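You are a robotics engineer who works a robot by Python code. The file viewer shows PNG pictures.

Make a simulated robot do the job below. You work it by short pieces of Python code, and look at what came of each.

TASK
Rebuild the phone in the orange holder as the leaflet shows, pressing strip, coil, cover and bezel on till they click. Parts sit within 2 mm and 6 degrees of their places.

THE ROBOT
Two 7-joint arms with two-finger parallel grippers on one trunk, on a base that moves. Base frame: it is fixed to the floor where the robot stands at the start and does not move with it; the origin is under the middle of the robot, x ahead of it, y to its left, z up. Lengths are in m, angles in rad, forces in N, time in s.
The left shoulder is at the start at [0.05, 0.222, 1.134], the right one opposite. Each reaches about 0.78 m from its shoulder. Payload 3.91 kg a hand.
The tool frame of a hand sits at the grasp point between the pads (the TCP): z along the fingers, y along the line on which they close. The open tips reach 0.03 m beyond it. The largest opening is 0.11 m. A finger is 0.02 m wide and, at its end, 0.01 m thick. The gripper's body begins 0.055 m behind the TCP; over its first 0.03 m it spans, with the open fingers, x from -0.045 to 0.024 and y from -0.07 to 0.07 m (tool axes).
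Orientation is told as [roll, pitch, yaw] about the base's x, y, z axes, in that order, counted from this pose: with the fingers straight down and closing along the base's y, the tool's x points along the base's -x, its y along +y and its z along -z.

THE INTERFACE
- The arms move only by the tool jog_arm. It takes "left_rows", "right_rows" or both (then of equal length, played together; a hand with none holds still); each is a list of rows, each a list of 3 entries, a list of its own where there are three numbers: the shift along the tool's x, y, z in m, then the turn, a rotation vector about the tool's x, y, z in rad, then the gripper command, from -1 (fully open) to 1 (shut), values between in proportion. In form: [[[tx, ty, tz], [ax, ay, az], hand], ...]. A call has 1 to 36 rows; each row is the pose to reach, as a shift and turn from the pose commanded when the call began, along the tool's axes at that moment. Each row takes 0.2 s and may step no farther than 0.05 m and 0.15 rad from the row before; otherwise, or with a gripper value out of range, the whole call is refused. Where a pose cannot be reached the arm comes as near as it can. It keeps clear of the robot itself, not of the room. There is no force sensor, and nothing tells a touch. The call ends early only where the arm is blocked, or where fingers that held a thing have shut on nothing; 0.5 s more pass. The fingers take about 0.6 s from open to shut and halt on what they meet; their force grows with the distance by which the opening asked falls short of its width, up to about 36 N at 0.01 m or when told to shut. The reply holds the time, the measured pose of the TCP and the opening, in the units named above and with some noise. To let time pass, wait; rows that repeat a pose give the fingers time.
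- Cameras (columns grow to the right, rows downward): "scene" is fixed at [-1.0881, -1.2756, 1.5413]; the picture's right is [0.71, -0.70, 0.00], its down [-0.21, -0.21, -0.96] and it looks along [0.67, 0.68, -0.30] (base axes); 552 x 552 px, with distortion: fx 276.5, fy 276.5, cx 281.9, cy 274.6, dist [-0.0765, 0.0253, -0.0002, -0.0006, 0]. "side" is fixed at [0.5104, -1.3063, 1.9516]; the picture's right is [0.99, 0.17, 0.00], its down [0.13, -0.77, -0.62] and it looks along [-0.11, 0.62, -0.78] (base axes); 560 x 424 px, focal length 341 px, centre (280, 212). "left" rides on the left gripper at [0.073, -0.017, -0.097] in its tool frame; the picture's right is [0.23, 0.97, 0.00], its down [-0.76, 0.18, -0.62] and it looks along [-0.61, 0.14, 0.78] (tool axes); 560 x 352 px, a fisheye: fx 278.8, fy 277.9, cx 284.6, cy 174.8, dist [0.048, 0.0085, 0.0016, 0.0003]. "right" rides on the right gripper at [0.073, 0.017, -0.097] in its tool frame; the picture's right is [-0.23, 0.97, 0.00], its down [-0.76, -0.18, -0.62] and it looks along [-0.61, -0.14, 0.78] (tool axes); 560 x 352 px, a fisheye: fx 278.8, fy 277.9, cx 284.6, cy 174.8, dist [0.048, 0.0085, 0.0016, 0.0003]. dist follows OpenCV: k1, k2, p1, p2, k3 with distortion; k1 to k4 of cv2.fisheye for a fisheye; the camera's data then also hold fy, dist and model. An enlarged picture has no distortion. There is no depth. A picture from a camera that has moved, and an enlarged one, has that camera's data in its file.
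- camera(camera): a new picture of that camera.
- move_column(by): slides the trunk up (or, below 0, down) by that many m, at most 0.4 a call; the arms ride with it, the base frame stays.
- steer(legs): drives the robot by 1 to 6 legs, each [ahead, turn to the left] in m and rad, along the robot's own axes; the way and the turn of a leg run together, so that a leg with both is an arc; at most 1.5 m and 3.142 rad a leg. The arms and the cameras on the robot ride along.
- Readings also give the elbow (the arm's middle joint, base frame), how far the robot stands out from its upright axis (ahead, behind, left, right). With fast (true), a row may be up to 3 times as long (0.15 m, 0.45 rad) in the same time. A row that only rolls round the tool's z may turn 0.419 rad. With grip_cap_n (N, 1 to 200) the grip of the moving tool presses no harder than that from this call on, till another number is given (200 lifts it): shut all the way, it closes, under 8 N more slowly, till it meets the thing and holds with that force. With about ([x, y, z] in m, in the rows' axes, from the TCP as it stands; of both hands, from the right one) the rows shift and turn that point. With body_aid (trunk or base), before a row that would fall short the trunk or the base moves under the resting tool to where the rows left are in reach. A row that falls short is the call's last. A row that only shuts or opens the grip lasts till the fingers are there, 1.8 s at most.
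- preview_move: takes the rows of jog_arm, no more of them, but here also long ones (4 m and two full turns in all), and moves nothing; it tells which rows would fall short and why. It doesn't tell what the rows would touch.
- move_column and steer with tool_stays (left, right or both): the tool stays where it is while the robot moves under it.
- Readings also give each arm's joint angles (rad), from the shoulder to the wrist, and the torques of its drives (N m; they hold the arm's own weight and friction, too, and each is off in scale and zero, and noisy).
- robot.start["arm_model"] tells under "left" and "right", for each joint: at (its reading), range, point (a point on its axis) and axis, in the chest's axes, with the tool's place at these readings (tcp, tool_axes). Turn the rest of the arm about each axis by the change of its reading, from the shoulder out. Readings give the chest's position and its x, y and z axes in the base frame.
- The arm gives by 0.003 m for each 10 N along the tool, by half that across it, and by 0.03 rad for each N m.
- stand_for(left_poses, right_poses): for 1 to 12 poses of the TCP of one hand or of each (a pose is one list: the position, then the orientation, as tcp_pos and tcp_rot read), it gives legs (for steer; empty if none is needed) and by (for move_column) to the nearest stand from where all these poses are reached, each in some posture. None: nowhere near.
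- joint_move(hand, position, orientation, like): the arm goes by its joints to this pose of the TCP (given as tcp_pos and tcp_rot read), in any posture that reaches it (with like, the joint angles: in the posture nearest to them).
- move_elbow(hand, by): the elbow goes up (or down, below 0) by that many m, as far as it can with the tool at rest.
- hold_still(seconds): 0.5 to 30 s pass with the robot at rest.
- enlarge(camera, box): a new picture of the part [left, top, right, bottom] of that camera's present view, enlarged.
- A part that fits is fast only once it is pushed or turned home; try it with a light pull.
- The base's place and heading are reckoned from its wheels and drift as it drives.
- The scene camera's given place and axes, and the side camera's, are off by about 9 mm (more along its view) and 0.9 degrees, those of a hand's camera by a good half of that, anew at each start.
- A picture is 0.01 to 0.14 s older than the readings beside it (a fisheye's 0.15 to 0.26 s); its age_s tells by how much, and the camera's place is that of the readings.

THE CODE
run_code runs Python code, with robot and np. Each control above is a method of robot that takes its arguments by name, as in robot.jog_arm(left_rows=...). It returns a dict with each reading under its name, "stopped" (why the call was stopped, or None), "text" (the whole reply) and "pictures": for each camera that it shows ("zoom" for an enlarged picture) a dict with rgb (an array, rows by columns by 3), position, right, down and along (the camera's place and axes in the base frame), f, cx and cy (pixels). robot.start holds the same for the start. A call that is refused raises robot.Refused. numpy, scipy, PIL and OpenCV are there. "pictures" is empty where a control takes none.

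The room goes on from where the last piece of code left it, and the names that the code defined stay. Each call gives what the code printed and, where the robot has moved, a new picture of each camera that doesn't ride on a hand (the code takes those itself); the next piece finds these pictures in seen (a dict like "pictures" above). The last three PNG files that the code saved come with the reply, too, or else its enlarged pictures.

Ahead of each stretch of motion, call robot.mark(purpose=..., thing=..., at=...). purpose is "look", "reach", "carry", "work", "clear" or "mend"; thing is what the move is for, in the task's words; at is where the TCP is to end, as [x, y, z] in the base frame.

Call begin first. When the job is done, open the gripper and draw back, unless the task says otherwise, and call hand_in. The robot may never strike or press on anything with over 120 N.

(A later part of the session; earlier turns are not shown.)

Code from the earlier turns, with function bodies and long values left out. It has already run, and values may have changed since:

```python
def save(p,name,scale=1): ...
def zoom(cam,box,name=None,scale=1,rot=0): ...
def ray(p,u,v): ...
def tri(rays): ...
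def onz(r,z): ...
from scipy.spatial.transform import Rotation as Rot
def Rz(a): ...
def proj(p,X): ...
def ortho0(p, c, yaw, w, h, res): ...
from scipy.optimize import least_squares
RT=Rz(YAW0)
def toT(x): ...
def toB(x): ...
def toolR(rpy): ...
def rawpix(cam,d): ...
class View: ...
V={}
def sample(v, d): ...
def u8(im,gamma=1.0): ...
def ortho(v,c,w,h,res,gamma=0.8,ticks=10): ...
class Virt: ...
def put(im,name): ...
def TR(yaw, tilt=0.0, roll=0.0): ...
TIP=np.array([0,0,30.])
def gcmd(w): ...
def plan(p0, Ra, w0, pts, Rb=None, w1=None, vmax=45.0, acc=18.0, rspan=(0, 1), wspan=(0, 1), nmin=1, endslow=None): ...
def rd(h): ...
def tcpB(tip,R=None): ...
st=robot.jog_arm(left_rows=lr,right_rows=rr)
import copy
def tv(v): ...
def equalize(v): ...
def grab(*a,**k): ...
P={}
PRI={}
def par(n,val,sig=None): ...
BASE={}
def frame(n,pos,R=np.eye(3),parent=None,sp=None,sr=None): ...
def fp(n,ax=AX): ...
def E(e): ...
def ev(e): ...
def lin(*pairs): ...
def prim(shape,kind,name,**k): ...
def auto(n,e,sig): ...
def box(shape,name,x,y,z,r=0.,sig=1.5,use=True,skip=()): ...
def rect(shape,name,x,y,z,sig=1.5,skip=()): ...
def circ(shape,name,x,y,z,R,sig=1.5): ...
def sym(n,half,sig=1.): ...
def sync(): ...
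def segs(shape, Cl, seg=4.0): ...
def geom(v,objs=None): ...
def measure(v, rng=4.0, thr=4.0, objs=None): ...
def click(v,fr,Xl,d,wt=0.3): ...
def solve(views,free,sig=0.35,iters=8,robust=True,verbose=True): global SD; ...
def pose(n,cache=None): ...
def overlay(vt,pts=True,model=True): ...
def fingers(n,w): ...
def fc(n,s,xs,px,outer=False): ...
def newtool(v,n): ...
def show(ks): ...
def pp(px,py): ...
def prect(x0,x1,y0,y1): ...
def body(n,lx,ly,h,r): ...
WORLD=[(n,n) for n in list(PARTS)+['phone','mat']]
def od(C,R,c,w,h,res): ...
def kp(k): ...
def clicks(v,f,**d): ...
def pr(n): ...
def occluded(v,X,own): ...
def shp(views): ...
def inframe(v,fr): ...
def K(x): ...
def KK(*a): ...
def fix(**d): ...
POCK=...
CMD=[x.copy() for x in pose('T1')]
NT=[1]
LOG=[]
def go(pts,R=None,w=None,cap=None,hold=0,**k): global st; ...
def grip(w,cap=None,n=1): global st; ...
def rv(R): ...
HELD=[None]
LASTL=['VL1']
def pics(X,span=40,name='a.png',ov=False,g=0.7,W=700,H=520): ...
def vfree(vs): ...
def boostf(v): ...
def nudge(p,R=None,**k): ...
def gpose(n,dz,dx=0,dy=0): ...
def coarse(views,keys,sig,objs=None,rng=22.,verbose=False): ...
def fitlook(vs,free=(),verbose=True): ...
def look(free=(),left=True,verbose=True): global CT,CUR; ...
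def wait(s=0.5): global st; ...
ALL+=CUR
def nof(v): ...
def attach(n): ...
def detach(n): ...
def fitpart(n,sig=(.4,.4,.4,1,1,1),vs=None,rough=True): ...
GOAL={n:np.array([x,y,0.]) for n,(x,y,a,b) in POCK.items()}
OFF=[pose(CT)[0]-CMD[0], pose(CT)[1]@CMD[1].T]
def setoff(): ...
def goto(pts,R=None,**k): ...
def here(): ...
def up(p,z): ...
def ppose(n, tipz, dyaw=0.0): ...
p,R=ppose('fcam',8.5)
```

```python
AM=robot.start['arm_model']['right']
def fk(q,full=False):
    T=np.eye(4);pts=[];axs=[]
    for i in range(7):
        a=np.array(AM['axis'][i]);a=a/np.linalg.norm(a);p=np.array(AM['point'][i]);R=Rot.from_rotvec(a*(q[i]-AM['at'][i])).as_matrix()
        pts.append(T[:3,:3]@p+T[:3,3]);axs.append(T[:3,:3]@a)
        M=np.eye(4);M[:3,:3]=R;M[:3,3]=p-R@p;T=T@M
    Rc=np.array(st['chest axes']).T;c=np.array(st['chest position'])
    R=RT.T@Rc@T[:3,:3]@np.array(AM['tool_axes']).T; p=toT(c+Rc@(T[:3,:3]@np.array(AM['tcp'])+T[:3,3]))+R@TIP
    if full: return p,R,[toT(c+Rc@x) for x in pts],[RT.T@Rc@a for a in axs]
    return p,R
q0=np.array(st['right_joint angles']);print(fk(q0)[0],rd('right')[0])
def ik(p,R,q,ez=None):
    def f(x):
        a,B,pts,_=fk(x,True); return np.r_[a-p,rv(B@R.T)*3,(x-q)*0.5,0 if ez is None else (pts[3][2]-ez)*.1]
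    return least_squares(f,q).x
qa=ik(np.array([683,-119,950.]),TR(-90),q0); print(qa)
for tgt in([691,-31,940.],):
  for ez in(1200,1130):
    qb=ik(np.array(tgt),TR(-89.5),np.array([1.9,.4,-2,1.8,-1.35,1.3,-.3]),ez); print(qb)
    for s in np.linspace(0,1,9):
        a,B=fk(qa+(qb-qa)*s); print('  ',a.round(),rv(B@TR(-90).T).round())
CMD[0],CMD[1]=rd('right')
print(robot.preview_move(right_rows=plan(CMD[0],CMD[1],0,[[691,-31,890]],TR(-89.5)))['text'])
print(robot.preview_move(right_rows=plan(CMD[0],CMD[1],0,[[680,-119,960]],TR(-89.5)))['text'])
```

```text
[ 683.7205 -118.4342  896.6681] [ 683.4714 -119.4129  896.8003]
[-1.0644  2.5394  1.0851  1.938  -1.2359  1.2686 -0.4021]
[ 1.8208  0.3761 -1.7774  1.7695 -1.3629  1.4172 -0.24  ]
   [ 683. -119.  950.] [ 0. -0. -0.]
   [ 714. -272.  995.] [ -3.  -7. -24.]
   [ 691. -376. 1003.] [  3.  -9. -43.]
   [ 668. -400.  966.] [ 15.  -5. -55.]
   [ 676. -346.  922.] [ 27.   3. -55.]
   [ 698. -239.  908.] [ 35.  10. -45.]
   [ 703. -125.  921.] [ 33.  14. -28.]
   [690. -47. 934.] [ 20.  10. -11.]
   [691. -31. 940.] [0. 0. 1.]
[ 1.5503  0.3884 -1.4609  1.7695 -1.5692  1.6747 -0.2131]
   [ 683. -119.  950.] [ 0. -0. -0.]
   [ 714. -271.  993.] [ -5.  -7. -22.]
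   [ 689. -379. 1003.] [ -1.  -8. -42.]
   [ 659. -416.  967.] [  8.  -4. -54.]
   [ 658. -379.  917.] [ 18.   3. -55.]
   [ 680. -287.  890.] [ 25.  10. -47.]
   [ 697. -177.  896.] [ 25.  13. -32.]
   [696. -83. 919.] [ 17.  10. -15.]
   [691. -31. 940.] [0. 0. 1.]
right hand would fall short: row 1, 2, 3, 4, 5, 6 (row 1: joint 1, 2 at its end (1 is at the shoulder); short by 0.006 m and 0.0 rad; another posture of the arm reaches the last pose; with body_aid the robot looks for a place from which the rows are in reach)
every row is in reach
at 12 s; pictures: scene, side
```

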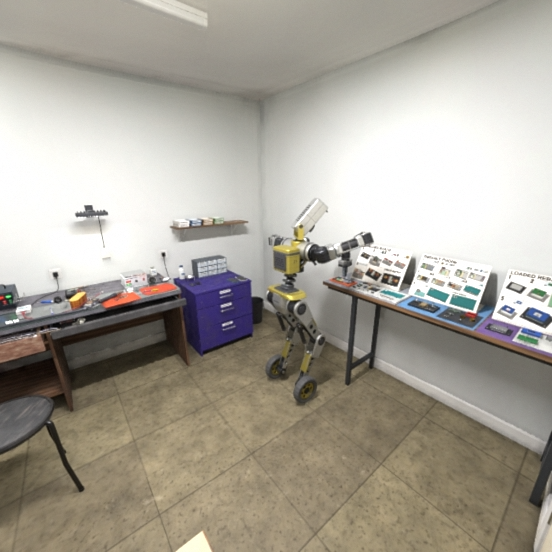

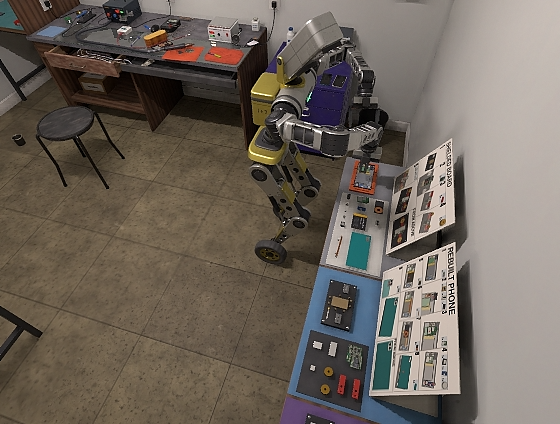

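```python
bc=toT(st['chest position']);bc[2]=0
lo,hi=np.array(AM['range']).T
for turn in(0.2,0.3,0.38):
    print('turn',turn)
    for tgt in([691,-31,860],[730,-28,860],[730,-28,900],[652,-240,855],[786,-264,855],[786,-350,855],[733,-497,850],[662,-500,846]):
        p=Rz(-turn)@(np.array(tgt)-bc)+bc;R=Rz(-turn)@TR(-89.5);best=None
        for ez in(1180,1200,1220,1240,1260,1280):
            q=ik(p,R,np.array([-.6,2.2,.4,2,-1.3,1,-.6]),ez); m=np.minimum(q-lo,hi-q).min()
            if best is None or m>best[0]: best=(m,ez,q)
        print('  ',tgt,round(best[0],2),best[1],best[2].round(2))
```

```text
turn 0.2
   [691, -31, 860] -0.06 1220 [-1.2   2.62  0.94  1.96 -1.41  1.05 -0.1 ]
   [730, -28, 860] -0.1 1220 [-1.2   2.67  0.91  1.8  -1.32  1.05 -0.25]
   [730, -28, 900] -0.05 1220 [-1.2   2.6   1.05  1.81 -1.32  1.2  -0.25]
   [652, -240, 855] 0.26 1240 [-0.6   2.06  0.17  2.26 -1.54  0.96 -0.53]
   [786, -264, 855] 0.24 1240 [-0.91  2.27  0.39  1.68 -1.15  0.93 -0.98]
   [786, -350, 855] 0.35 1240 [-0.81  2.18  0.19  1.57 -1.05  0.93 -1.26]
   [733, -497, 850] 0.79 1180 [-0.36  1.77 -0.09  1.41 -1.29  1.16 -1.59]
   [662, -500, 846] 0.74 1180 [ 0.74  1.82 -1.17  1.66 -1.41  1.15 -1.55]
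turn 0.3
   [691, -31, 860] 0.02 1240 [-1.08  2.54  0.79  2.05 -1.4   0.97 -0.05]
   [730, -28, 860] -0.02 1240 [-1.09  2.58  0.77  1.9  -1.3   0.96 -0.21]
   [730, -28, 900] 0.06 1240 [-1.08  2.5   0.9   1.91 -1.29  1.12 -0.22]
   [652, -240, 855] 0.19 1180 [-0.06  1.75 -0.28  2.33 -1.67  1.2  -0.54]
   [786, -264, 855] 0.41 1240 [-0.74  2.13  0.22  1.77 -1.21  0.94 -0.94]
   [786, -350, 855] 0.58 1220 [-0.57  1.96  0.05  1.64 -1.23  1.02 -1.19]
   [733, -497, 850] 0.78 1180 [ 0.48  1.78 -0.94  1.46 -1.31  1.16 -1.6 ]
   [662, -500, 846] 0.61 1180 [ 1.06  1.96 -1.5   1.69 -1.42  1.15 -1.58]
turn 0.38
   [691, -31, 860] 0.11 1240 [-1.04  2.44  0.73  2.13 -1.44  0.97 -0.  ]
   [730, -28, 860] 0.1 1240 [-1.05  2.47  0.72  1.98 -1.35  0.97 -0.15]
   [730, -28, 900] 0.12 1240 [-1.03  2.39  0.85  1.99 -1.32  1.12 -0.17]
   [652, -240, 855] 0.14 1280 [-0.1   2.13 -0.49  2.37 -1.55  0.78 -0.53]
   [786, -264, 855] 0.6 1220 [-0.55  1.96  0.09  1.83 -1.34  1.03 -0.9 ]
   [786, -350, 855] 0.81 1180 [-0.01  1.75 -0.36  1.69 -1.42  1.19 -1.15]
   [733, -497, 850] 0.7 1180 [ 0.88  1.87 -1.34  1.48 -1.32  1.16 -1.63]
   [662, -500, 846] 0.49 1200 [ 1.01  2.07 -1.55  1.71 -1.35  1.07 -1.63]
at 12 s; pictures: none, as the robot has not moved
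```

```python
for turn in(0.42,):
    for tgt in([730,-28,860],[652,-240,855],[652,-240,895],[662,-500,846]):
        p=Rz(-turn)@(np.array(tgt)-bc)+bc;R=Rz(-turn)@TR(-89.5);best=None
        for ez in(1180,1200,1220,1240,1260,1280):
            q=ik(p,R,np.array([-.6,2.2,.4,2,-1.3,1,-.6]),ez); m=np.minimum(q-lo,hi-q).min()
            if best is None or m>best[0]: best=(m,ez,q)
        print('  ',tgt,round(best[0],2),best[1],best[2].round(2))
robot.mark(purpose='carry',thing='front camera',at=tcpB(ppose('fcam',5.8)[0]))
st=robot.steer(legs=[[0,0.42]],tool_stays='both')
print(st['text'])
l=robot.camera(camera='left'); r=robot.camera(camera='right')
put(np.hstack([l['pictures']['left']['rgb'],r['pictures']['right']['rgb']]),'a.png')
CMD[0],CMD[1]=rd('right')
print(robot.preview_move(right_rows=plan(CMD[0],CMD[1],0,[[730,-25,890],[730,-25,860]],TR(-89.5)))['text'])
```

```text
[730, -28, 860] 0.13 1240 [-1.03  2.41  0.68  2.01 -1.38  0.97 -0.13]
   [652, -240, 855] 0.12 1280 [ 0.02  2.12 -0.63  2.4  -1.57  0.78 -0.54]
   [652, -240, 895] 0.09 1280 [ 0.28  2.13 -0.68  2.42 -1.43  0.95 -0.64]
   [662, -500, 846] 0.44 1220 [ 0.9   2.13 -1.56  1.71 -1.26  0.98 -1.68]
t: 16.5
left_tcp_pos: [0.6464, 0.0491, 0.9816]
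left_tcp_rot: [0.0, -0.698, -1.427]
left_grip_width: 0.1098
left_joint angles: [1.395, 0.546, -1.386, 1.946, 1.709, -1.056, -0.382]
left_joint torques: [13.52, 0.34, 8.16, 2.37, 0.21, 0.78, -0.07]
left_elbow: [0.4802, 0.4137, 1.0892]
right_tcp_pos: [0.6638, -0.1983, 0.9262]
right_tcp_rot: [0.002, 0.006, -1.677]
right_grip_width: 0.0091
right_joint angles: [-0.892, 1.881, 0.756, 2.325, -1.536, 1.318, -0.199]
right_joint torques: [9.32, 5.21, 3.51, -0.13, 0.03, -0.03, 0.01]
right_elbow: [0.5615, -0.4631, 1.1858]
trunk travel left (down, up): [-0.374, 0.108]
robot x, y, heading: [0.2836, -0.0216, 0.291]
stands out: [0.444, 0.293, 0.421, 0.57]
chest position: [0.2837, -0.0198, 1.1327]
chest axes: [[0.9589, 0.2838, 0.0], [-0.2838, 0.9589, -0.0001], [0.0, 0.0001, 1.0]]
every row is in reach
at 17 s; pictures: scene, side, a.png
```

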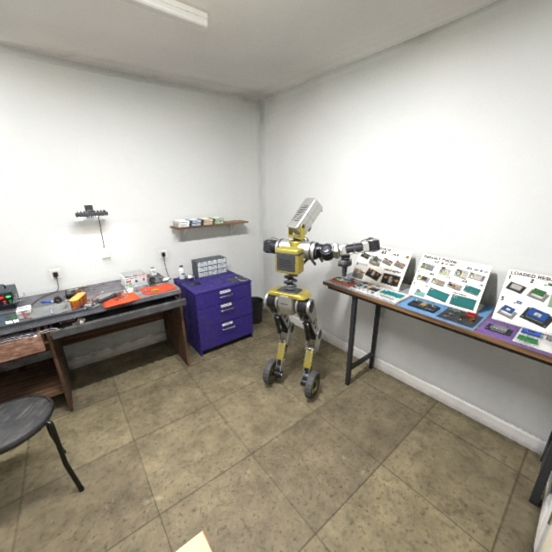

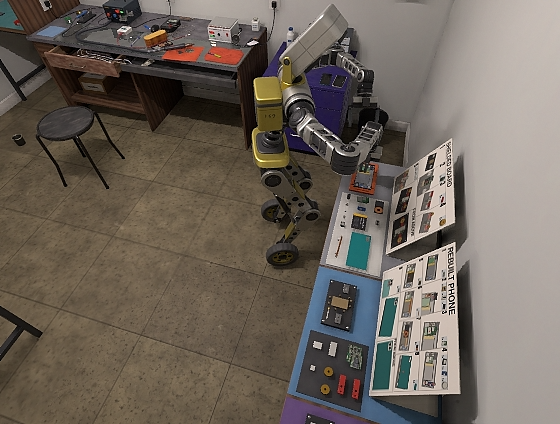

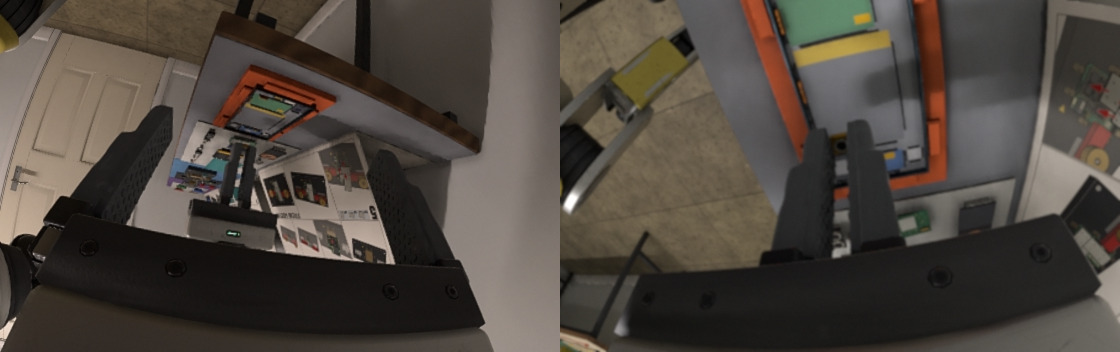

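```python
ODO=[np.zeros(3),np.eye(3)]
_nt2=newtool
def newtool(v,n):
    v.tp=ODO[0]+ODO[1]@v.tp; v.tR=ODO[1]@v.tR; v.C0=ODO[0]+ODO[1]@v.C0; v.R0=ODO[1]@v.R0; _nt2(v,n)
NT[0]+=1;k=NT[0];T='T%d'%k
r=grab('right','R%d'%k,[70,0,490,240],step=70); newtool(r,T); BASE['fcam']=(T,BASE['fcam'][1]); r.objs=r.objs+WORLD; r.ms=[]
l=grab('left','L%d'%k,[170,50,350,200],step=60); l.fr='VL%d'%k
frame(l.fr,pose(LASTL[0])[0]+[0,-3,0],pose(LASTL[0])[1],sp=5,sr=1); LASTL[0]=l.fr; l.objs=list(r.objs); sync()
stat=[o for o in WORLD if o[0]!='fcam']
t_r,R_r=pose(T)
for a in fp(T): PRI[a]=(PRI[a][0],PRI[a][1]*10)
coarse([r],fp(T),[3,4,1,.12,.12,.5],stat,rng=60,verbose=True);coarse([r],fp(T),[.9,.9,.9,.12,.12,.3],stat,verbose=True)
coarse([l],fp(l.fr),[3,4,1,.12,.12,.5],stat,rng=50,verbose=True);coarse([l],fp(l.fr),[1,1,1,.12,.12,.2],stat,verbose=True)
for rng in(2,1.3,1):
    for v in(r,l): v.ms=[];measure(v,rng,2.5,objs=stat)
    solve([r,l],vfree([r,l]))
CUR=[r,l];CT=T
print(np.array([P[a]-PRI[a][0] for a in fp(T)]).round(2),np.array([P[a]-PRI[a][0] for a in fp(l.fr)]).round(2))
pics(pose('phone')[0],140,ov=True)
```

```text
coarse [3.36 6.3  0.3  0.1  0.   0.7 ] 52.5 169
coarse [-0.34  0.01 -0.34 -0.12 -0.05  0.13] 67.6 172
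coarse [-2.73  4.91  0.37  0.11  0.19  0.8 ] 174.7 445
coarse [-0.23  0.43  0.27  0.01  0.01  0.03] 278.1 444
R7:169/0.29 L7:441/0.11
R7:155/0.26 L7:438/0.11
R7:151/0.25 L7:438/0.10
[ 3.02  6.32 -0.08 -0.02 -0.04  0.83] [-2.8   5.24  0.62  0.12  0.21  0.81]
at 17 s; pictures: a.png
```

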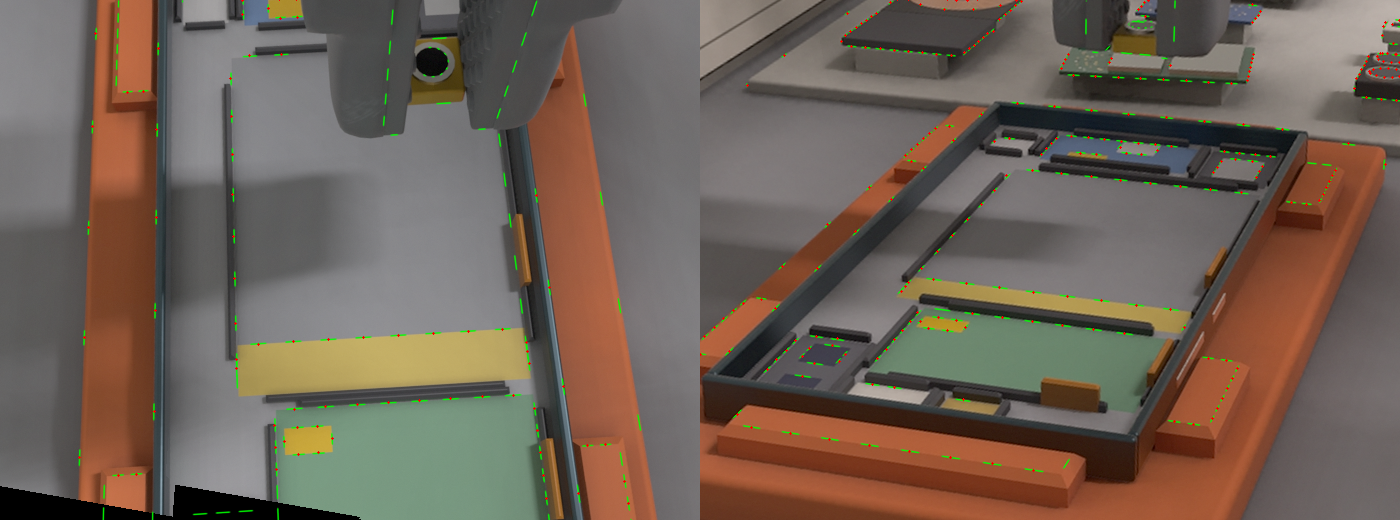

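```python
ODO[1]=Rz(np.radians(.82)); ODO[0]=pose(CT)[0]-ODO[1]@t_r
def rd(h):
    R=RT.T@toolR(st[h+'_tcp_rot']); return ODO[0]+ODO[1]@(toT(st[h+'_tcp_pos'])+R@TIP),ODO[1]@R
GH=[0]
def retire(n,views,ps=None):
    GH[0]+=1; g='%s@%d'%(n,GH[0]); frame(g,*(ps or pose(n)),sp=.5,sr=[.15,.15,1])
    for v in views:
        v.objs=[(g,s) if f==n else (f,s) for f,s in v.objs]
        for m in v.ms+getattr(v,'clicks',[]):
            if m['fr']==n: m['fr']=g
    return g
g=retire('fcam',ALL,(np.array([651.66,-318.25,852.9]),Rz(np.radians(.34))))
_att=attach
def attach(n):
    retire(n,ALL); _att(n)
def keep(vs):
    for v in vs:
        w=copy.copy(v); w.name=v.name+'k'; w.ms=[dict(m) for m in v.ms]; w.objs=list(v.objs); V[w.name]=w; ALL.append(w)
    if HELD[0]: retire(HELD[0],ALL[-len(vs):])
def BA(rngs=(1.5,1.0)):
    frs={f for v in ALL for f,s in v.objs if not f.startswith('T')}
    t,R=pose('phone'); frame('phone',t,R,sp=.002,sr=.002)
    for rng in rngs:
        for v in ALL:
            measure(v,rng*(0.4 if v.cam=='side' else .7 if v.cam=='left' else 1),2.5); boostf(v); nof(v)
        solve(ALL,sum([fp(f) for f in frs],[])+vfree(ALL)+shp(ALL)+fp('HE'))
    show(fp('HE')+['w.h','w.xo','w.yo','f.g'])
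keep([r]); BA((2,1.3,1))
CMD[0],CMD[1]=[x.copy() for x in pose(CT)]; setoff()
p,R=ppose('fcam',8.5)
_go=go
def go(*a,**k):
    _go(*a,**k)
    if 'out of reach' in st['text'] or 'blocked' in st['text']: print('!!!!',st['text']); raise RuntimeError('short')
goto([up(p,885),p],R,hold=3)
look(); fitpart('fcam'); pics(pose('fcam')[0],50,ov=True); print(st['right_joint angles'])
```

```text
R0:545/0.12 R1:271/0.08 L0:573/0.09 L1:549/0.11 S0:621/0.08 R2:163/0.09 L2:514/0.09 R4:153/0.10 L4:537/0.10 R7k:195/0.21
R0:544/0.12 R1:268/0.08 L0:565/0.08 L1:547/0.11 S0:605/0.07 R2:164/0.08 L2:511/0.09 R4:150/0.10 L4:535/0.09 R7k:187/0.21
R0:546/0.12 R1:268/0.08 L0:558/0.08 L1:528/0.10 S0:586/0.07 R2:162/0.08 L2:495/0.08 R4:150/0.10 L4:516/0.09 R7k:184/0.19
{'HE.x': (71.06, 0.1), 'HE.y': (18.46, 0.06), 'HE.z': (-119.95, 0.1), 'HE.rx': (-0.37, 0.02), 'HE.ry': (0.12, 0.04), 'HE.rz': (0.63, 0.02), 'w.h': (5.33, 0.04), 'w.xo': (37.72, 0.03), 'w.yo': (77.72, 0.05), 'f.g': (0.46, 0.04)}
rows 9 t 18.4 stopped None read [691.4 -30.  862. ] w 0.0091 chest z 1.1326
R8:87/0.24 L8:304/0.10
T8 tip [691.09 -30.59 862.87] sd [0.02 0.02 0.03] rot [-0.04  0.03  0.58] | -cmd [ 0.13  0.54 -0.39] [-0.04  0.03  0.07] | -read [ 0.15 -0.82  0.33 -0.   -0.   -0.07] w 8.98 -0.01
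fcam [(10, 0.08), (8, 0.12)] sd [0.08 0.09 0.07 1.18 0.68 1.48]
  in hand [-1.21  0.15  1.9 ] rot(world axes) [-0.13 -0.27 -0.5 ]
  from goal [0.1  0.24 6.21] rot [-0.23 -0.2  -0.43]
[-0.991, 2.377, 0.686, 2.169, -1.456, 0.977, 0.019]
at 18 s; pictures: scene, side, a.png
```

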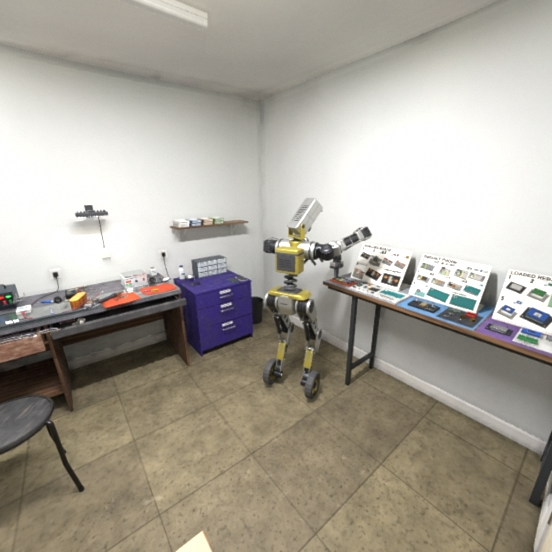

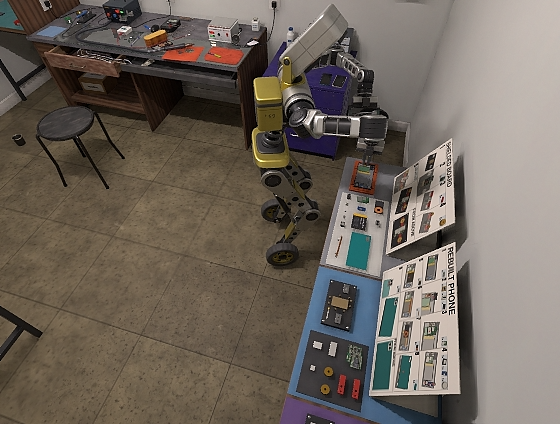

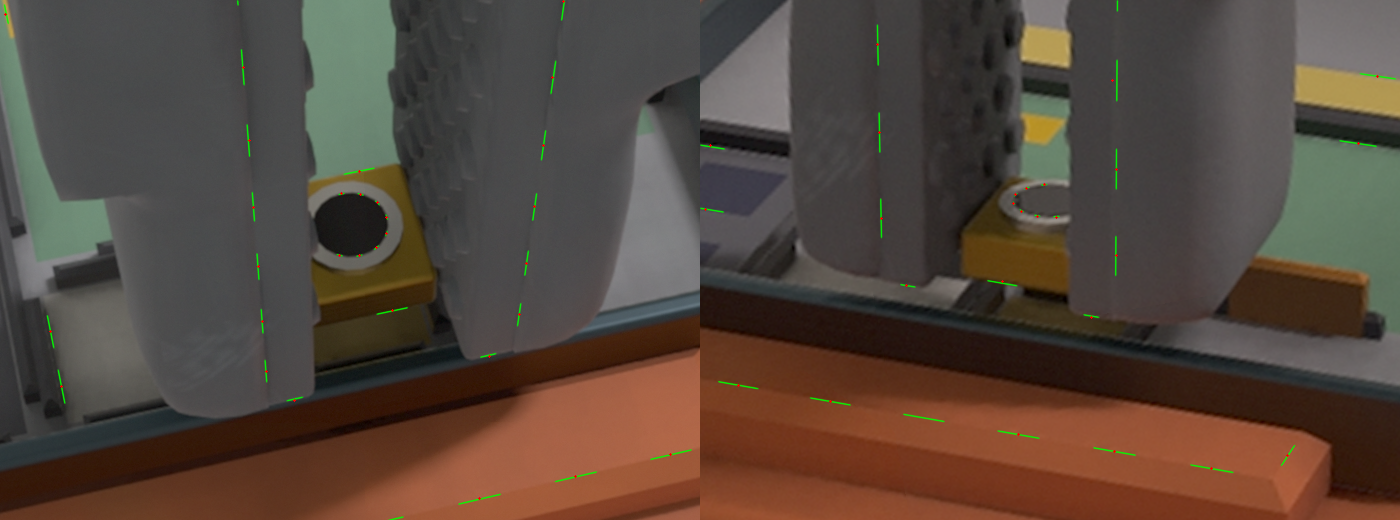

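```python
def resid(v):
    d={}
    for m in v.ms: d.setdefault((m['fr'],m['q']['name'],m['lab']),[]).append(m['e']*m['D']/1000)
    print(v.name,' '.join('%s.%s.%s:%.2f(%d)'%(k[0][:2],k[1],k[2],np.median(x),len(x)) for k,x in d.items()))
for v in(CUR[0],V['R7k']):
    w=copy.copy(v); w.ms=[]; measure(w,4,2.5)
    for m in w.ms: m['e']=m['off']
    resid(w)
put(overlay(Virt(CUR[0],pose('phone')[0]+[5,45,0],150,1300,1000,.7)),'a.png')
```

```text
R8 T8.pad1.x1z1:0.06(1) T8.seam1.l:-0.05(7) T8.pad-1.x1z1:0.06(1) T8.seam-1.l:0.00(7) fc.body.y0z1:-0.03(1) fc.body.y1z0:-0.02(1) fc.lens.c:0.01(8) ph.holder.x0z1:0.07(3) ph.holder.x1z1:0.04(5) ph.holder.x0y1:-0.04(1) ph.holder.x1y1:-0.06(1) ph.cl11.y0:0.08(2) ph.cl11.y1:0.04(2) ph.cl11.x1:0.00(6) ph.ce1.y1:-0.01(8) ph.ce1.x0:-0.11(1) ph.ce1.x1:0.02(1) ph.cl-11.y1:0.05(2) ph.cl-11.x0:-0.07(5) ph.rcam.y0:0.13(3) ph.rcam.x1:0.15(6) ph.ear.x1:0.00(2) ph.s1.y0:0.02(1) ph.s1.y1:0.03(1) ph.s1.x0:0.04(2) ph.s1.x1:-0.01(2) ph.s2.y0:-0.01(1) ph.s2.y1:0.04(1) ph.s2.x0:0.02(2) ph.s2.x1:-0.00(2) ph.mconn.x1:0.09(1) ph.band.y0:-0.06(1) ph.band.x1:-0.00(2) ph.wx1.x1z1:0.22(5) ph.wx-1.x0z1:0.06(1)
R7k T7.pad1.x1z1:-0.00(1) T7.seam1.l:-0.03(6) T7.pad-1.x1z1:-0.01(1) T7.seam-1.l:-0.02(8) fc.body.y0z1:0.05(1) fc.body.y1z0:0.00(1) fc.lens.c:-0.00(8) rc.body.x1z0:0.06(3) rc.l1.c:-0.04(4) rc.l-1.c:0.03(3) ma.body.y1z0:-0.60(4) ma.body.x1z1:-0.03(6) ma.gold.y0:0.02(1) ma.gold.y1:-0.02(1) ma.gold.x0:0.03(1) ma.gold.x1:-0.01(1) ma.s2.y0z1:0.02(3) ma.s2.x0z1:0.00(4) co.thick.y1z0:0.00(8) co.thick.x0z0:0.02(5) co.thick.x1z1:0.06(4) co.thick.x1y1:-0.05(1) ph.holder.y0z1:0.00(3) ph.holder.x0z1:0.16(5) ph.holder.x1z1:-0.01(6) ph.cl11.y0:-0.04(2) ph.cl11.x1:-0.13(1) ph.cl1-1.y0:0.16(2) ph.cl1-1.y1:0.05(2) ph.cl1-1.x1:-0.05(6) ph.cl-11.y0:-0.01(2) ph.cl-11.y1:-0.02(2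) ph.cl-11.x0:0.11(2) ph.ce-1.y0:0.18(3) ph.ce-1.x1:-0.04(1) ph.main.y0:0.05(8) ph.main.x0:-0.15(6) ph.main.x1:0.02(3) ph.bat.y0:0.08(2) ph.bat.x0:-0.28(6) ph.bat.x1:0.04(8) ph.motor.y0:0.01(2) ph.motor.x1:-0.03(1) ph.blue.y0:0.07(3) ph.mconn.y0:-0.04(2) ph.mconn.y1:-0.04(2) ph.mconn.x0:-0.04(1) ph.mconn.x1:-0.06(1) ph.bconn.y0:-0.09(2) ph.bconn.y1:0.10(2) ph.bconn.x1:-0.02(1) ph.band.y0:-0.01(8) ph.band.x0:0.00(2) ph.band.x1:-0.13(2) ph.spl.y0:-0.08(1) ph.wx1.x1z1:0.10(6) ph.wx-1.x0z1:-0.02(4) ph.wy-1.y0z1:-0.02(3) ma.body.x1z1:-0.03(1) ma.body.x1y1:-0.47(1)
at 18 s; pictures: a.png
```

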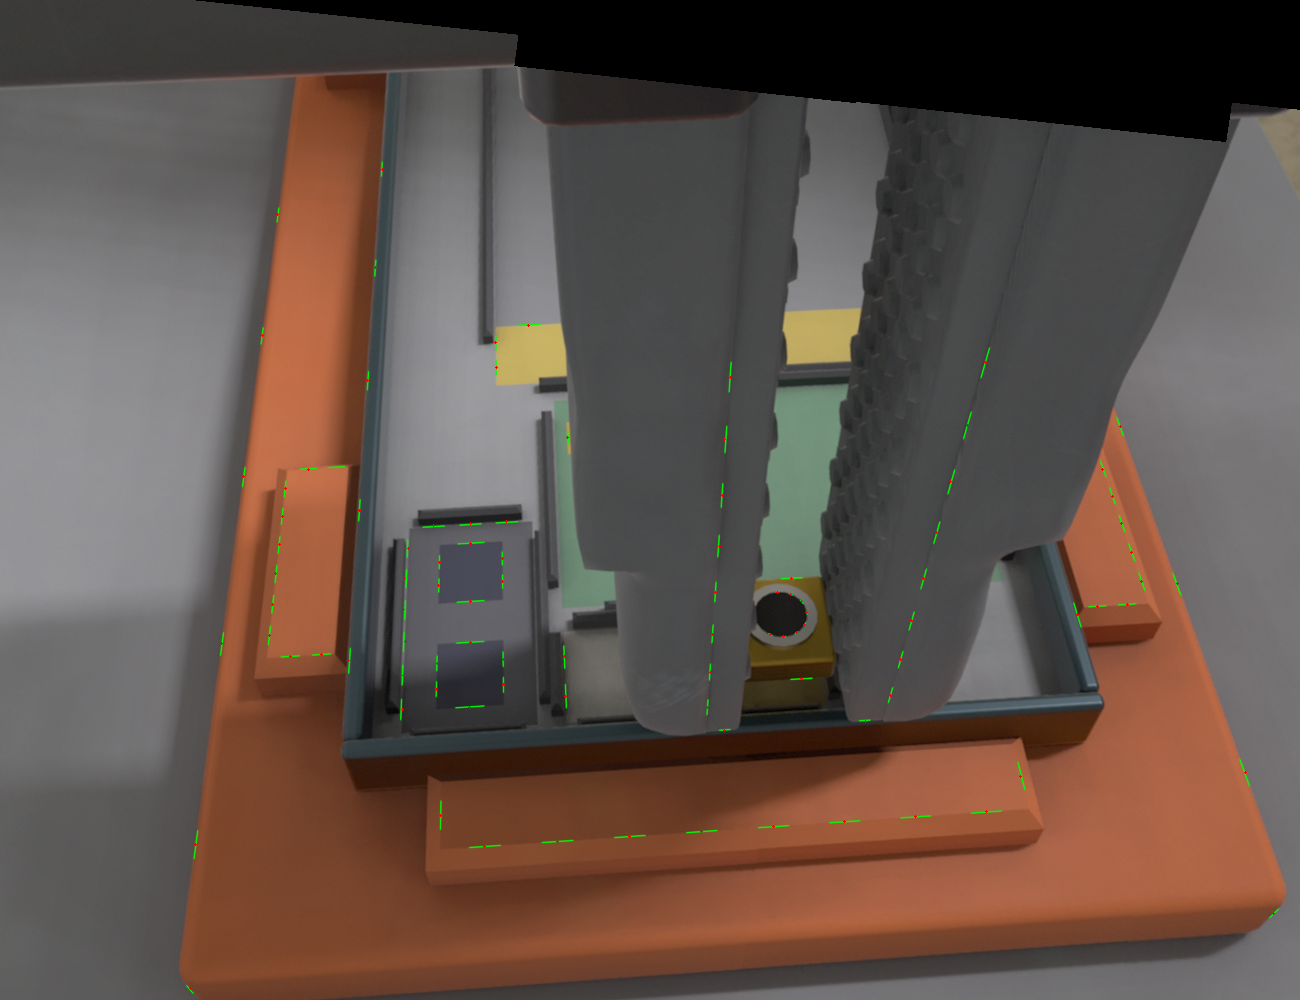

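```python
nudge(ppose('fcam',5.75)[0],hold=3)
look(); fitpart('fcam'); pics(pose('fcam')[0],40)
```

```text
nudge [-0.09 -0.23 -2.36] [0. 0. 0.]
rows 4 t 19.3 stopped None read [692.8 -32.1 859.8] w 0.0091 chest z 1.1326
R9:86/0.23 L9:302/0.10
T9 tip [691.79 -31.09 860.66] sd [0.02 0.02 0.03] rot [0.02 0.05 0.6 ] | -cmd [ 0.93  0.27 -0.25] [0.02 0.05 0.09] | -read [-0.57  0.19 -0.02  0.04 -0.03 -0.03] w 8.97 -0.01
fcam [(10, 0.06), (8, 0.09)] sd [0.08 0.09 0.07 1.18 0.68 1.58]
  in hand [-1.18  0.14  1.88] rot(world axes) [-0.   -0.16 -0.  ]
  from goal [ 0.78 -0.25  4.01] rot [-0.04 -0.06  0.09]
at 19 s; pictures: scene, side, a.png
```

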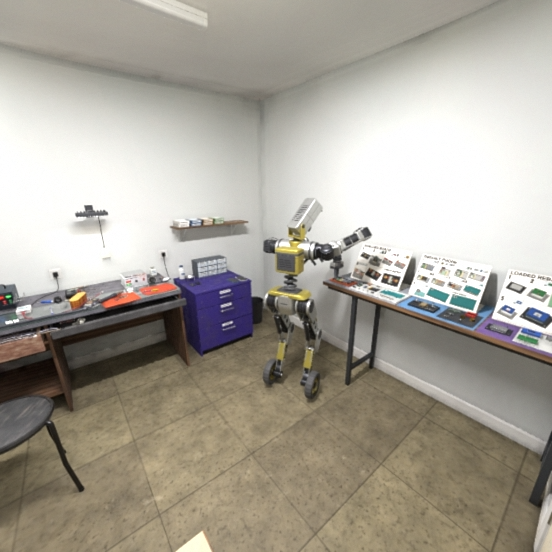

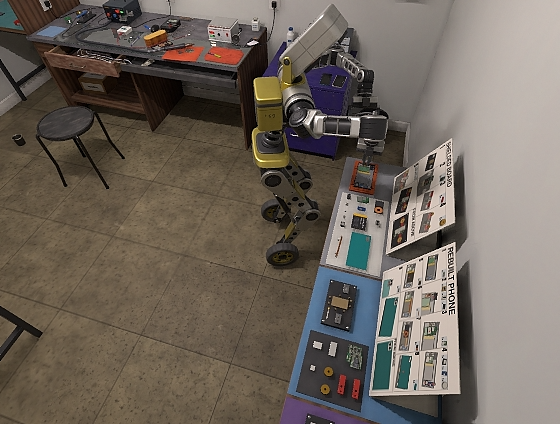

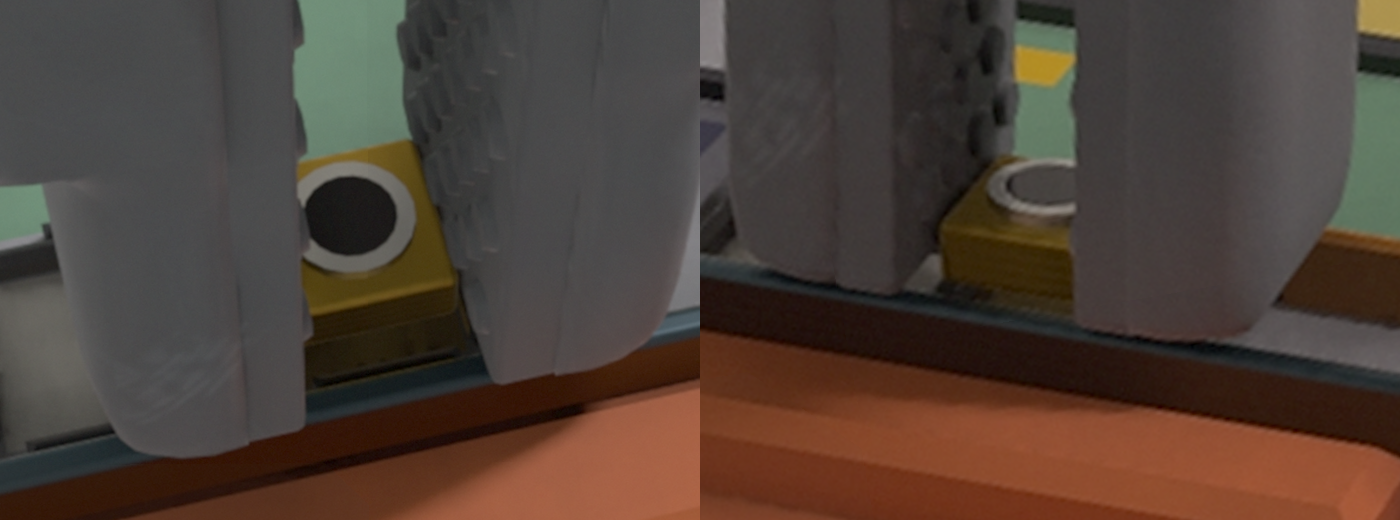

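```python
nudge(ppose('fcam',5.8)[0],hold=3)
look(); fitpart('fcam'); print(st['right_joint angles'],st['right_joint torques'],LOG[-2][5],LOG[-2][6])
```

```text
nudge [-0.78  0.25 -0.09] [0. 0. 0.]
rows 4 t 20.2 stopped None read [691.8 -30.3 860.6] w 0.0091 chest z 1.1326
R10:86/0.23 L10:296/0.11
T10 tip [691.06 -30.39 860.76] sd [0.02 0.02 0.03] rot [0.02 0.05 0.58] | -cmd [ 0.98  0.73 -0.05] [0.02 0.05 0.07] | -read [-0.48 -0.38 -0.31  0.05  0.01 -0.06] w 8.97 -0.01
fcam [(10, 0.06), (8, 0.1)] sd [0.08 0.09 0.07 1.19 0.68 1.59]
  in hand [-1.23  0.13  1.9 ] rot(world axes) [-0.32 -0.16  0.01]
  from goal [0.05 0.42 4.1 ] rot [-0.35 -0.07  0.09]
[-0.997, 2.379, 0.684, 2.169, -1.461, 0.972, 0.021] [13.17, 2.57, 3.19, -0.78, -0.02, -0.03, -0.02] [-0.997  2.377  0.682  2.168 -1.461  0.974  0.017] [13.38  1.77  3.33 -0.98  0.   -0.01  0.  ]
at 20 s; pictures: scene, side, 487_zoom.png, 488_zoom.png, 489_zoom.png
```

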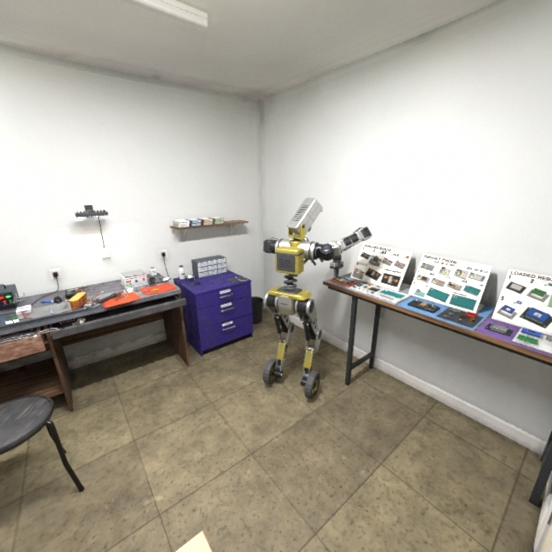

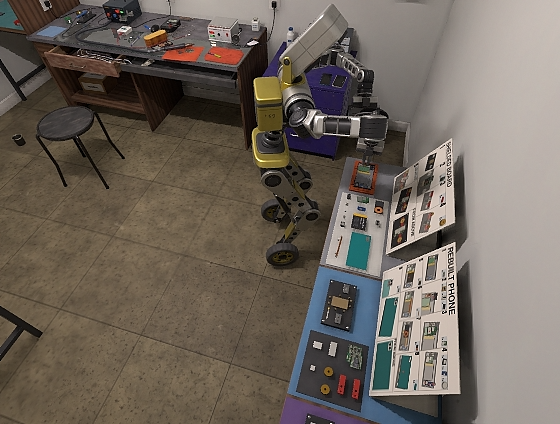

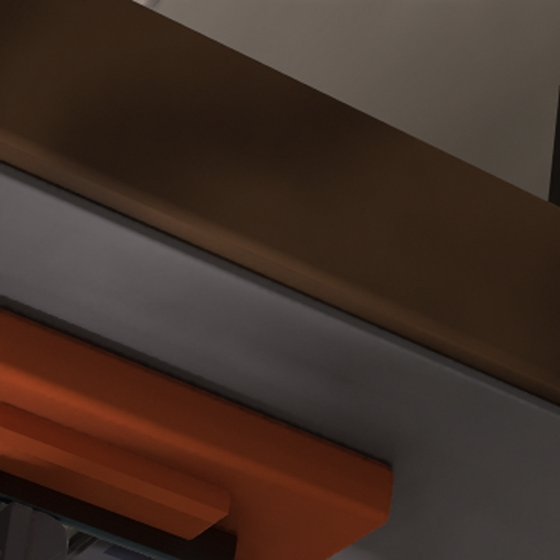

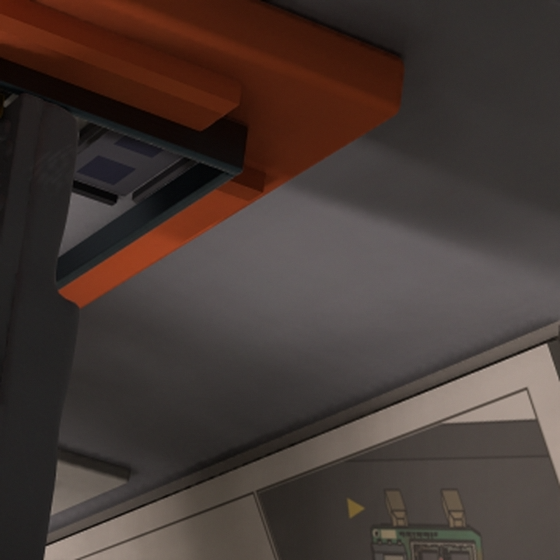

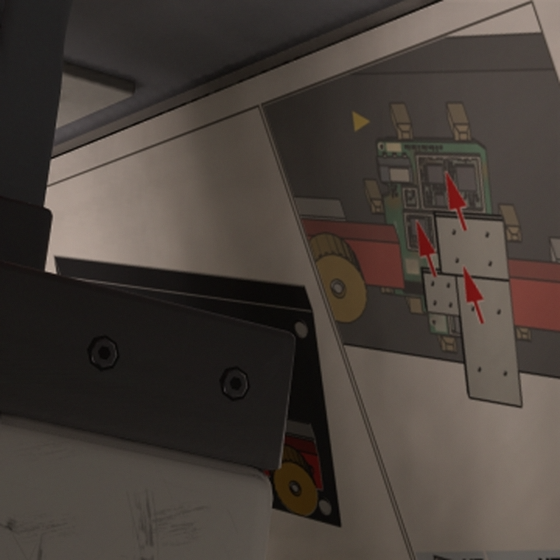

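```python
go([CMD[0]+[-.03,-.25,-.15]],hold=3)
look(); fitpart('fcam'); pics(pose('fcam')[0],40,W=400,H=300)
```

```text
rows 4 t 21.1 stopped None read [691.8 -30.4 860.6] w 0.0091 chest z 1.1326
R11:86/0.20 L11:294/0.10
T11 tip [690.99 -30.46 860.69] sd [0.02 0.02 0.03] rot [0.01 0.03 0.6 ] | -cmd [0.93 0.91 0.03] [0.01 0.03 0.1 ] | -read [-0.56 -0.4  -0.39  0.04 -0.01 -0.03] w 8.97 -0.01
fcam [(10, 0.04), (8, 0.09)] sd [0.08 0.09 0.07 1.19 0.69 1.6 ]
  in hand [-1.2   0.14  1.87] rot(world axes) [-0.26 -0.19  0.26]
  from goal [-0.01  0.37  4.06] rot [-0.3  -0.12  0.36]
at 21 s; pictures: scene, side, a.png
```

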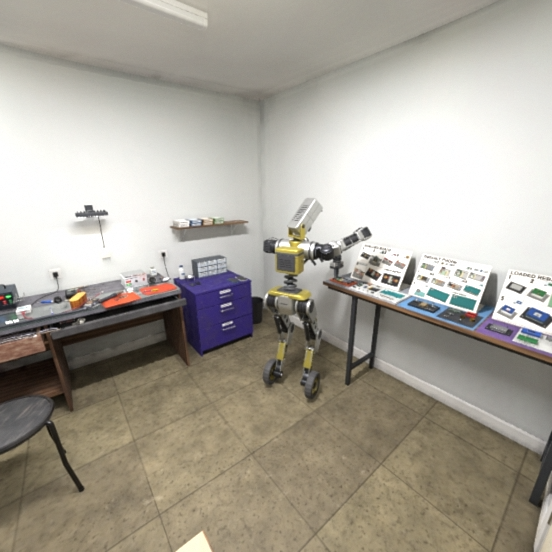

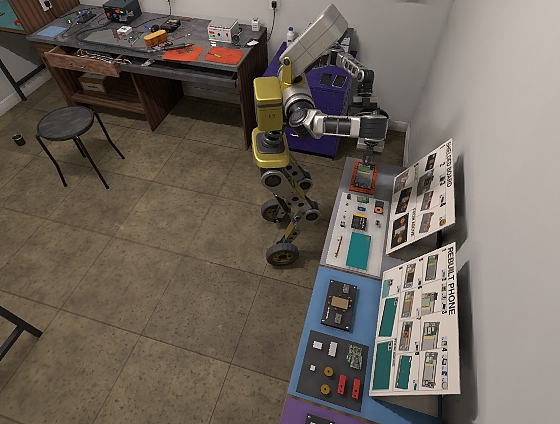

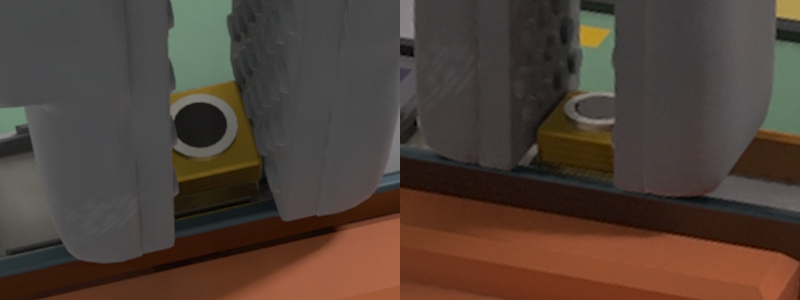

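```python
go([CMD[0]+[0,-.35,-.1]],hold=2)
look(); fitpart('fcam'); pics(pose('fcam')[0],40,W=400,H=300)
```

```text
rows 3 t 21.8 stopped None read [691.9 -31.8 860.3] w 0.0091 chest z 1.1326
R12:86/0.21 L12:299/0.09
T12 tip [691.15 -32.04 860.59] sd [0.02 0.02 0.03] rot [-0.01  0.03  0.59] | -cmd [ 1.09 -0.32  0.02] [-0.01  0.03  0.08] | -read [-0.56 -0.54 -0.32  0.04  0.01 -0.05] w 8.98 -0.01
fcam [(10, 0.06), (8, 0.09)] sd [0.08 0.09 0.07 1.18 0.68 1.52]
  in hand [-1.17  0.16  1.84] rot(world axes) [-0.15 -0.3  -0.96]
  from goal [ 0.15 -1.18  3.98] rot [-0.21 -0.22 -0.88]
at 22 s; pictures: scene, side, a.png
```

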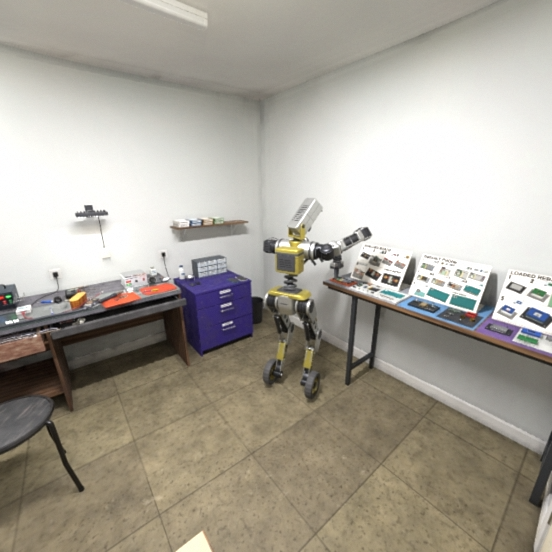

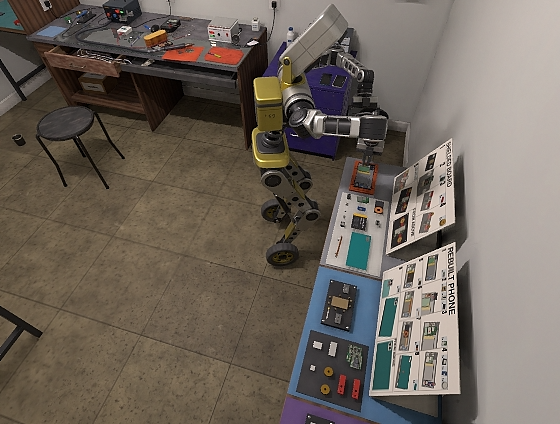

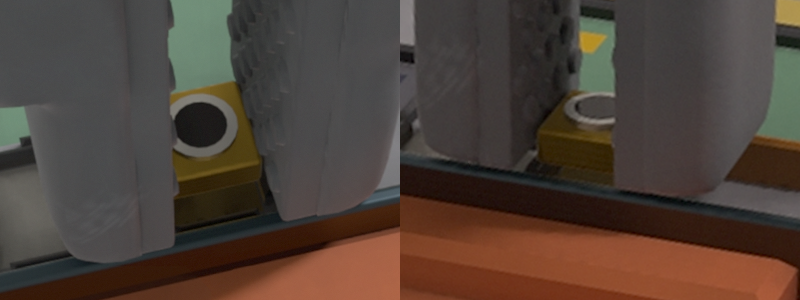

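```python
for k in range(7,13):
    t,R=pose('VL%d'%k); print(k,t.round(2),rv(R@pose('VL8')[1].T).round(3))
for x in LOG[-5:]: print(x[0],x[1].round(2),x[3].round(2),np.degrees(x[5]).round(1),x[6],(ODO[0]+ODO[1]@fk(x[5])[0]).round(2))
for k in range(8,13): print(V['R%d'%k].C0.round(2),(V['R%d'%k].C).round(2),V['R%d'%k].tp.round(2),V['L%d'%k].C0.round(2))
print(st['text'])
```

```text
7 [ 589.98  238.68 1005.84] [ 0.042  0.073 -0.001]
8 [ 589.95  239.31 1005.52] [0. 0. 0.]
9 [ 589.95  239.39 1005.36] [-0.006  0.     0.007]
10 [ 589.97  239.36 1005.4 ] [-0.005  0.005  0.004]
11 [ 589.95  239.36 1005.4 ] [-0.006  0.002  0.004]
12 [ 589.97  239.35 1005.38] [-0.007 -0.002  0.001]
T8 [690.96 -31.13 863.27] [691.09 -30.59 862.87] [-56.8 136.2  39.3 124.3 -83.4  56.    1.1] [12.92  2.33  3.28 -0.61 -0.04 -0.02  0.  ] [692.78 -31.39 863.01]
T9 [690.87 -31.37 860.91] [691.79 -31.09 860.66] [-57.1 136.2  39.1 124.2 -83.7  55.8   1. ] [13.38  1.77  3.33 -0.98  0.   -0.01  0.  ] [692.39 -32.65 860.34]
T10 [690.08 -31.12 860.82] [691.06 -30.39 860.76] [-57.1 136.3  39.2 124.3 -83.7  55.7   1.2] [13.17  2.57  3.19 -0.78 -0.02 -0.03 -0.02] [691.95 -31.4  860.72]
T11 [690.05 -31.37 860.67] [690.99 -30.46 860.69] [-57.1 136.3  39.2 124.3 -83.7  55.8   1.2] [13.37  2.12  3.29 -0.96 -0.04 -0.05 -0.01] [691.97 -31.84 860.72]
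T12 [690.05 -31.72 860.57] [691.15 -32.04 860.59] [-57.  136.   39.  124.4 -83.8  55.8   1. ] [13.52  2.59  3.32 -1.02  0.   -0.03 -0.02] [692.14 -33.14 860.64]
[706.69  43.42 990.32] [708.89  40.73 982.76] [691.46 -30.   892.02] [ 590.45  233.12 1008.9 ]
[708.44  42.33 988.82] [709.63  40.11 980.61] [692.83 -32.04 889.82] [ 590.45  233.12 1008.9 ]
[707.63  43.14 988.82] [708.91  40.8  980.73] [691.79 -30.26 890.62] [ 590.45  233.12 1008.9 ]
[707.63  43.14 988.82] [708.76  40.77 980.65] [691.8  -30.36 890.62] [ 590.45  233.12 1008.9 ]
[707.81  41.75 988.72] [708.95  39.22 980.51] [691.88 -31.76 890.32] [ 590.45  233.12 1008.9 ]
t: 21.8
left_tcp_pos: [0.6464, 0.0491, 0.9815]
left_tcp_rot: [0.0, -0.698, -1.427]
left_grip_width: 0.1098
left_joint angles: [1.395, 0.546, -1.386, 1.946, 1.709, -1.056, -0.382]
left_joint torques: [13.58, 0.13, 8.28, 2.41, 0.25, 0.76, -0.01]
left_elbow: [0.4786, 0.4159, 1.0869]
right_tcp_pos: [0.6814, -0.1155, 0.8904]
right_tcp_rot: [-0.001, -0.001, -1.686]
right_grip_width: 0.0091
right_joint angles: [-0.995, 2.374, 0.681, 2.171, -1.463, 0.974, 0.017]
right_joint torques: [13.52, 2.59, 3.32, -1.02, 0.0, -0.03, -0.02]
right_elbow: [0.6382, -0.3521, 1.2411]
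right joints allow a turn about the tool's z of: [2.967, -2.967]
trunk travel left (down, up): [-0.374, 0.108]
robot x, y, heading: [0.2836, -0.0216, 0.291]
stands out: [0.444, 0.293, 0.421, 0.491]
chest position: [0.2837, -0.0199, 1.1326]
chest axes: [[0.9589, 0.2838, 0.0], [-0.2838, 0.9589, 0.0], [0.0, 0.0, 1.0]]
at 22 s; pictures: none, as the robot has not moved
```

```python
for i in range(3):
    wait(0.5); look(left=False,verbose=False)
pics(pose('fcam')[0],40,W=200,H=150)
```

```text
wait t 22.3 [691.8 -31.7 860.4] 0.0091
T13 tip [691.18 -31.88 860.66] sd [0.02 0.02 0.04] rot [-0.04  0.02  0.6 ] | -cmd [ 1.13 -0.16  0.09] [-0.04  0.02  0.09] | -read [-0.53 -0.48 -0.34  0.01 -0.   -0.04] w 8.98 -0.01
wait t 22.8 [691.8 -31.7 860.4] 0.0091
T14 tip [691.16 -31.87 860.63] sd [0.02 0.02 0.04] rot [-0.04  0.03  0.61] | -cmd [ 1.1  -0.15  0.06] [-0.04  0.03  0.1 ] | -read [-0.56 -0.46 -0.38  0.02  0.01 -0.04] w 8.99 -0.01
wait t 23.3 [691.8 -31.7 860.4] 0.0091
T15 tip [691.16 -31.87 860.62] sd [0.02 0.02 0.04] rot [-0.04  0.03  0.6 ] | -cmd [ 1.1  -0.15  0.05] [-0.04  0.03  0.1 ] | -read [-0.56 -0.46 -0.38  0.02  0.01 -0.04] w 8.98 -0.01
at 23 s; pictures: scene, side, a.png
```

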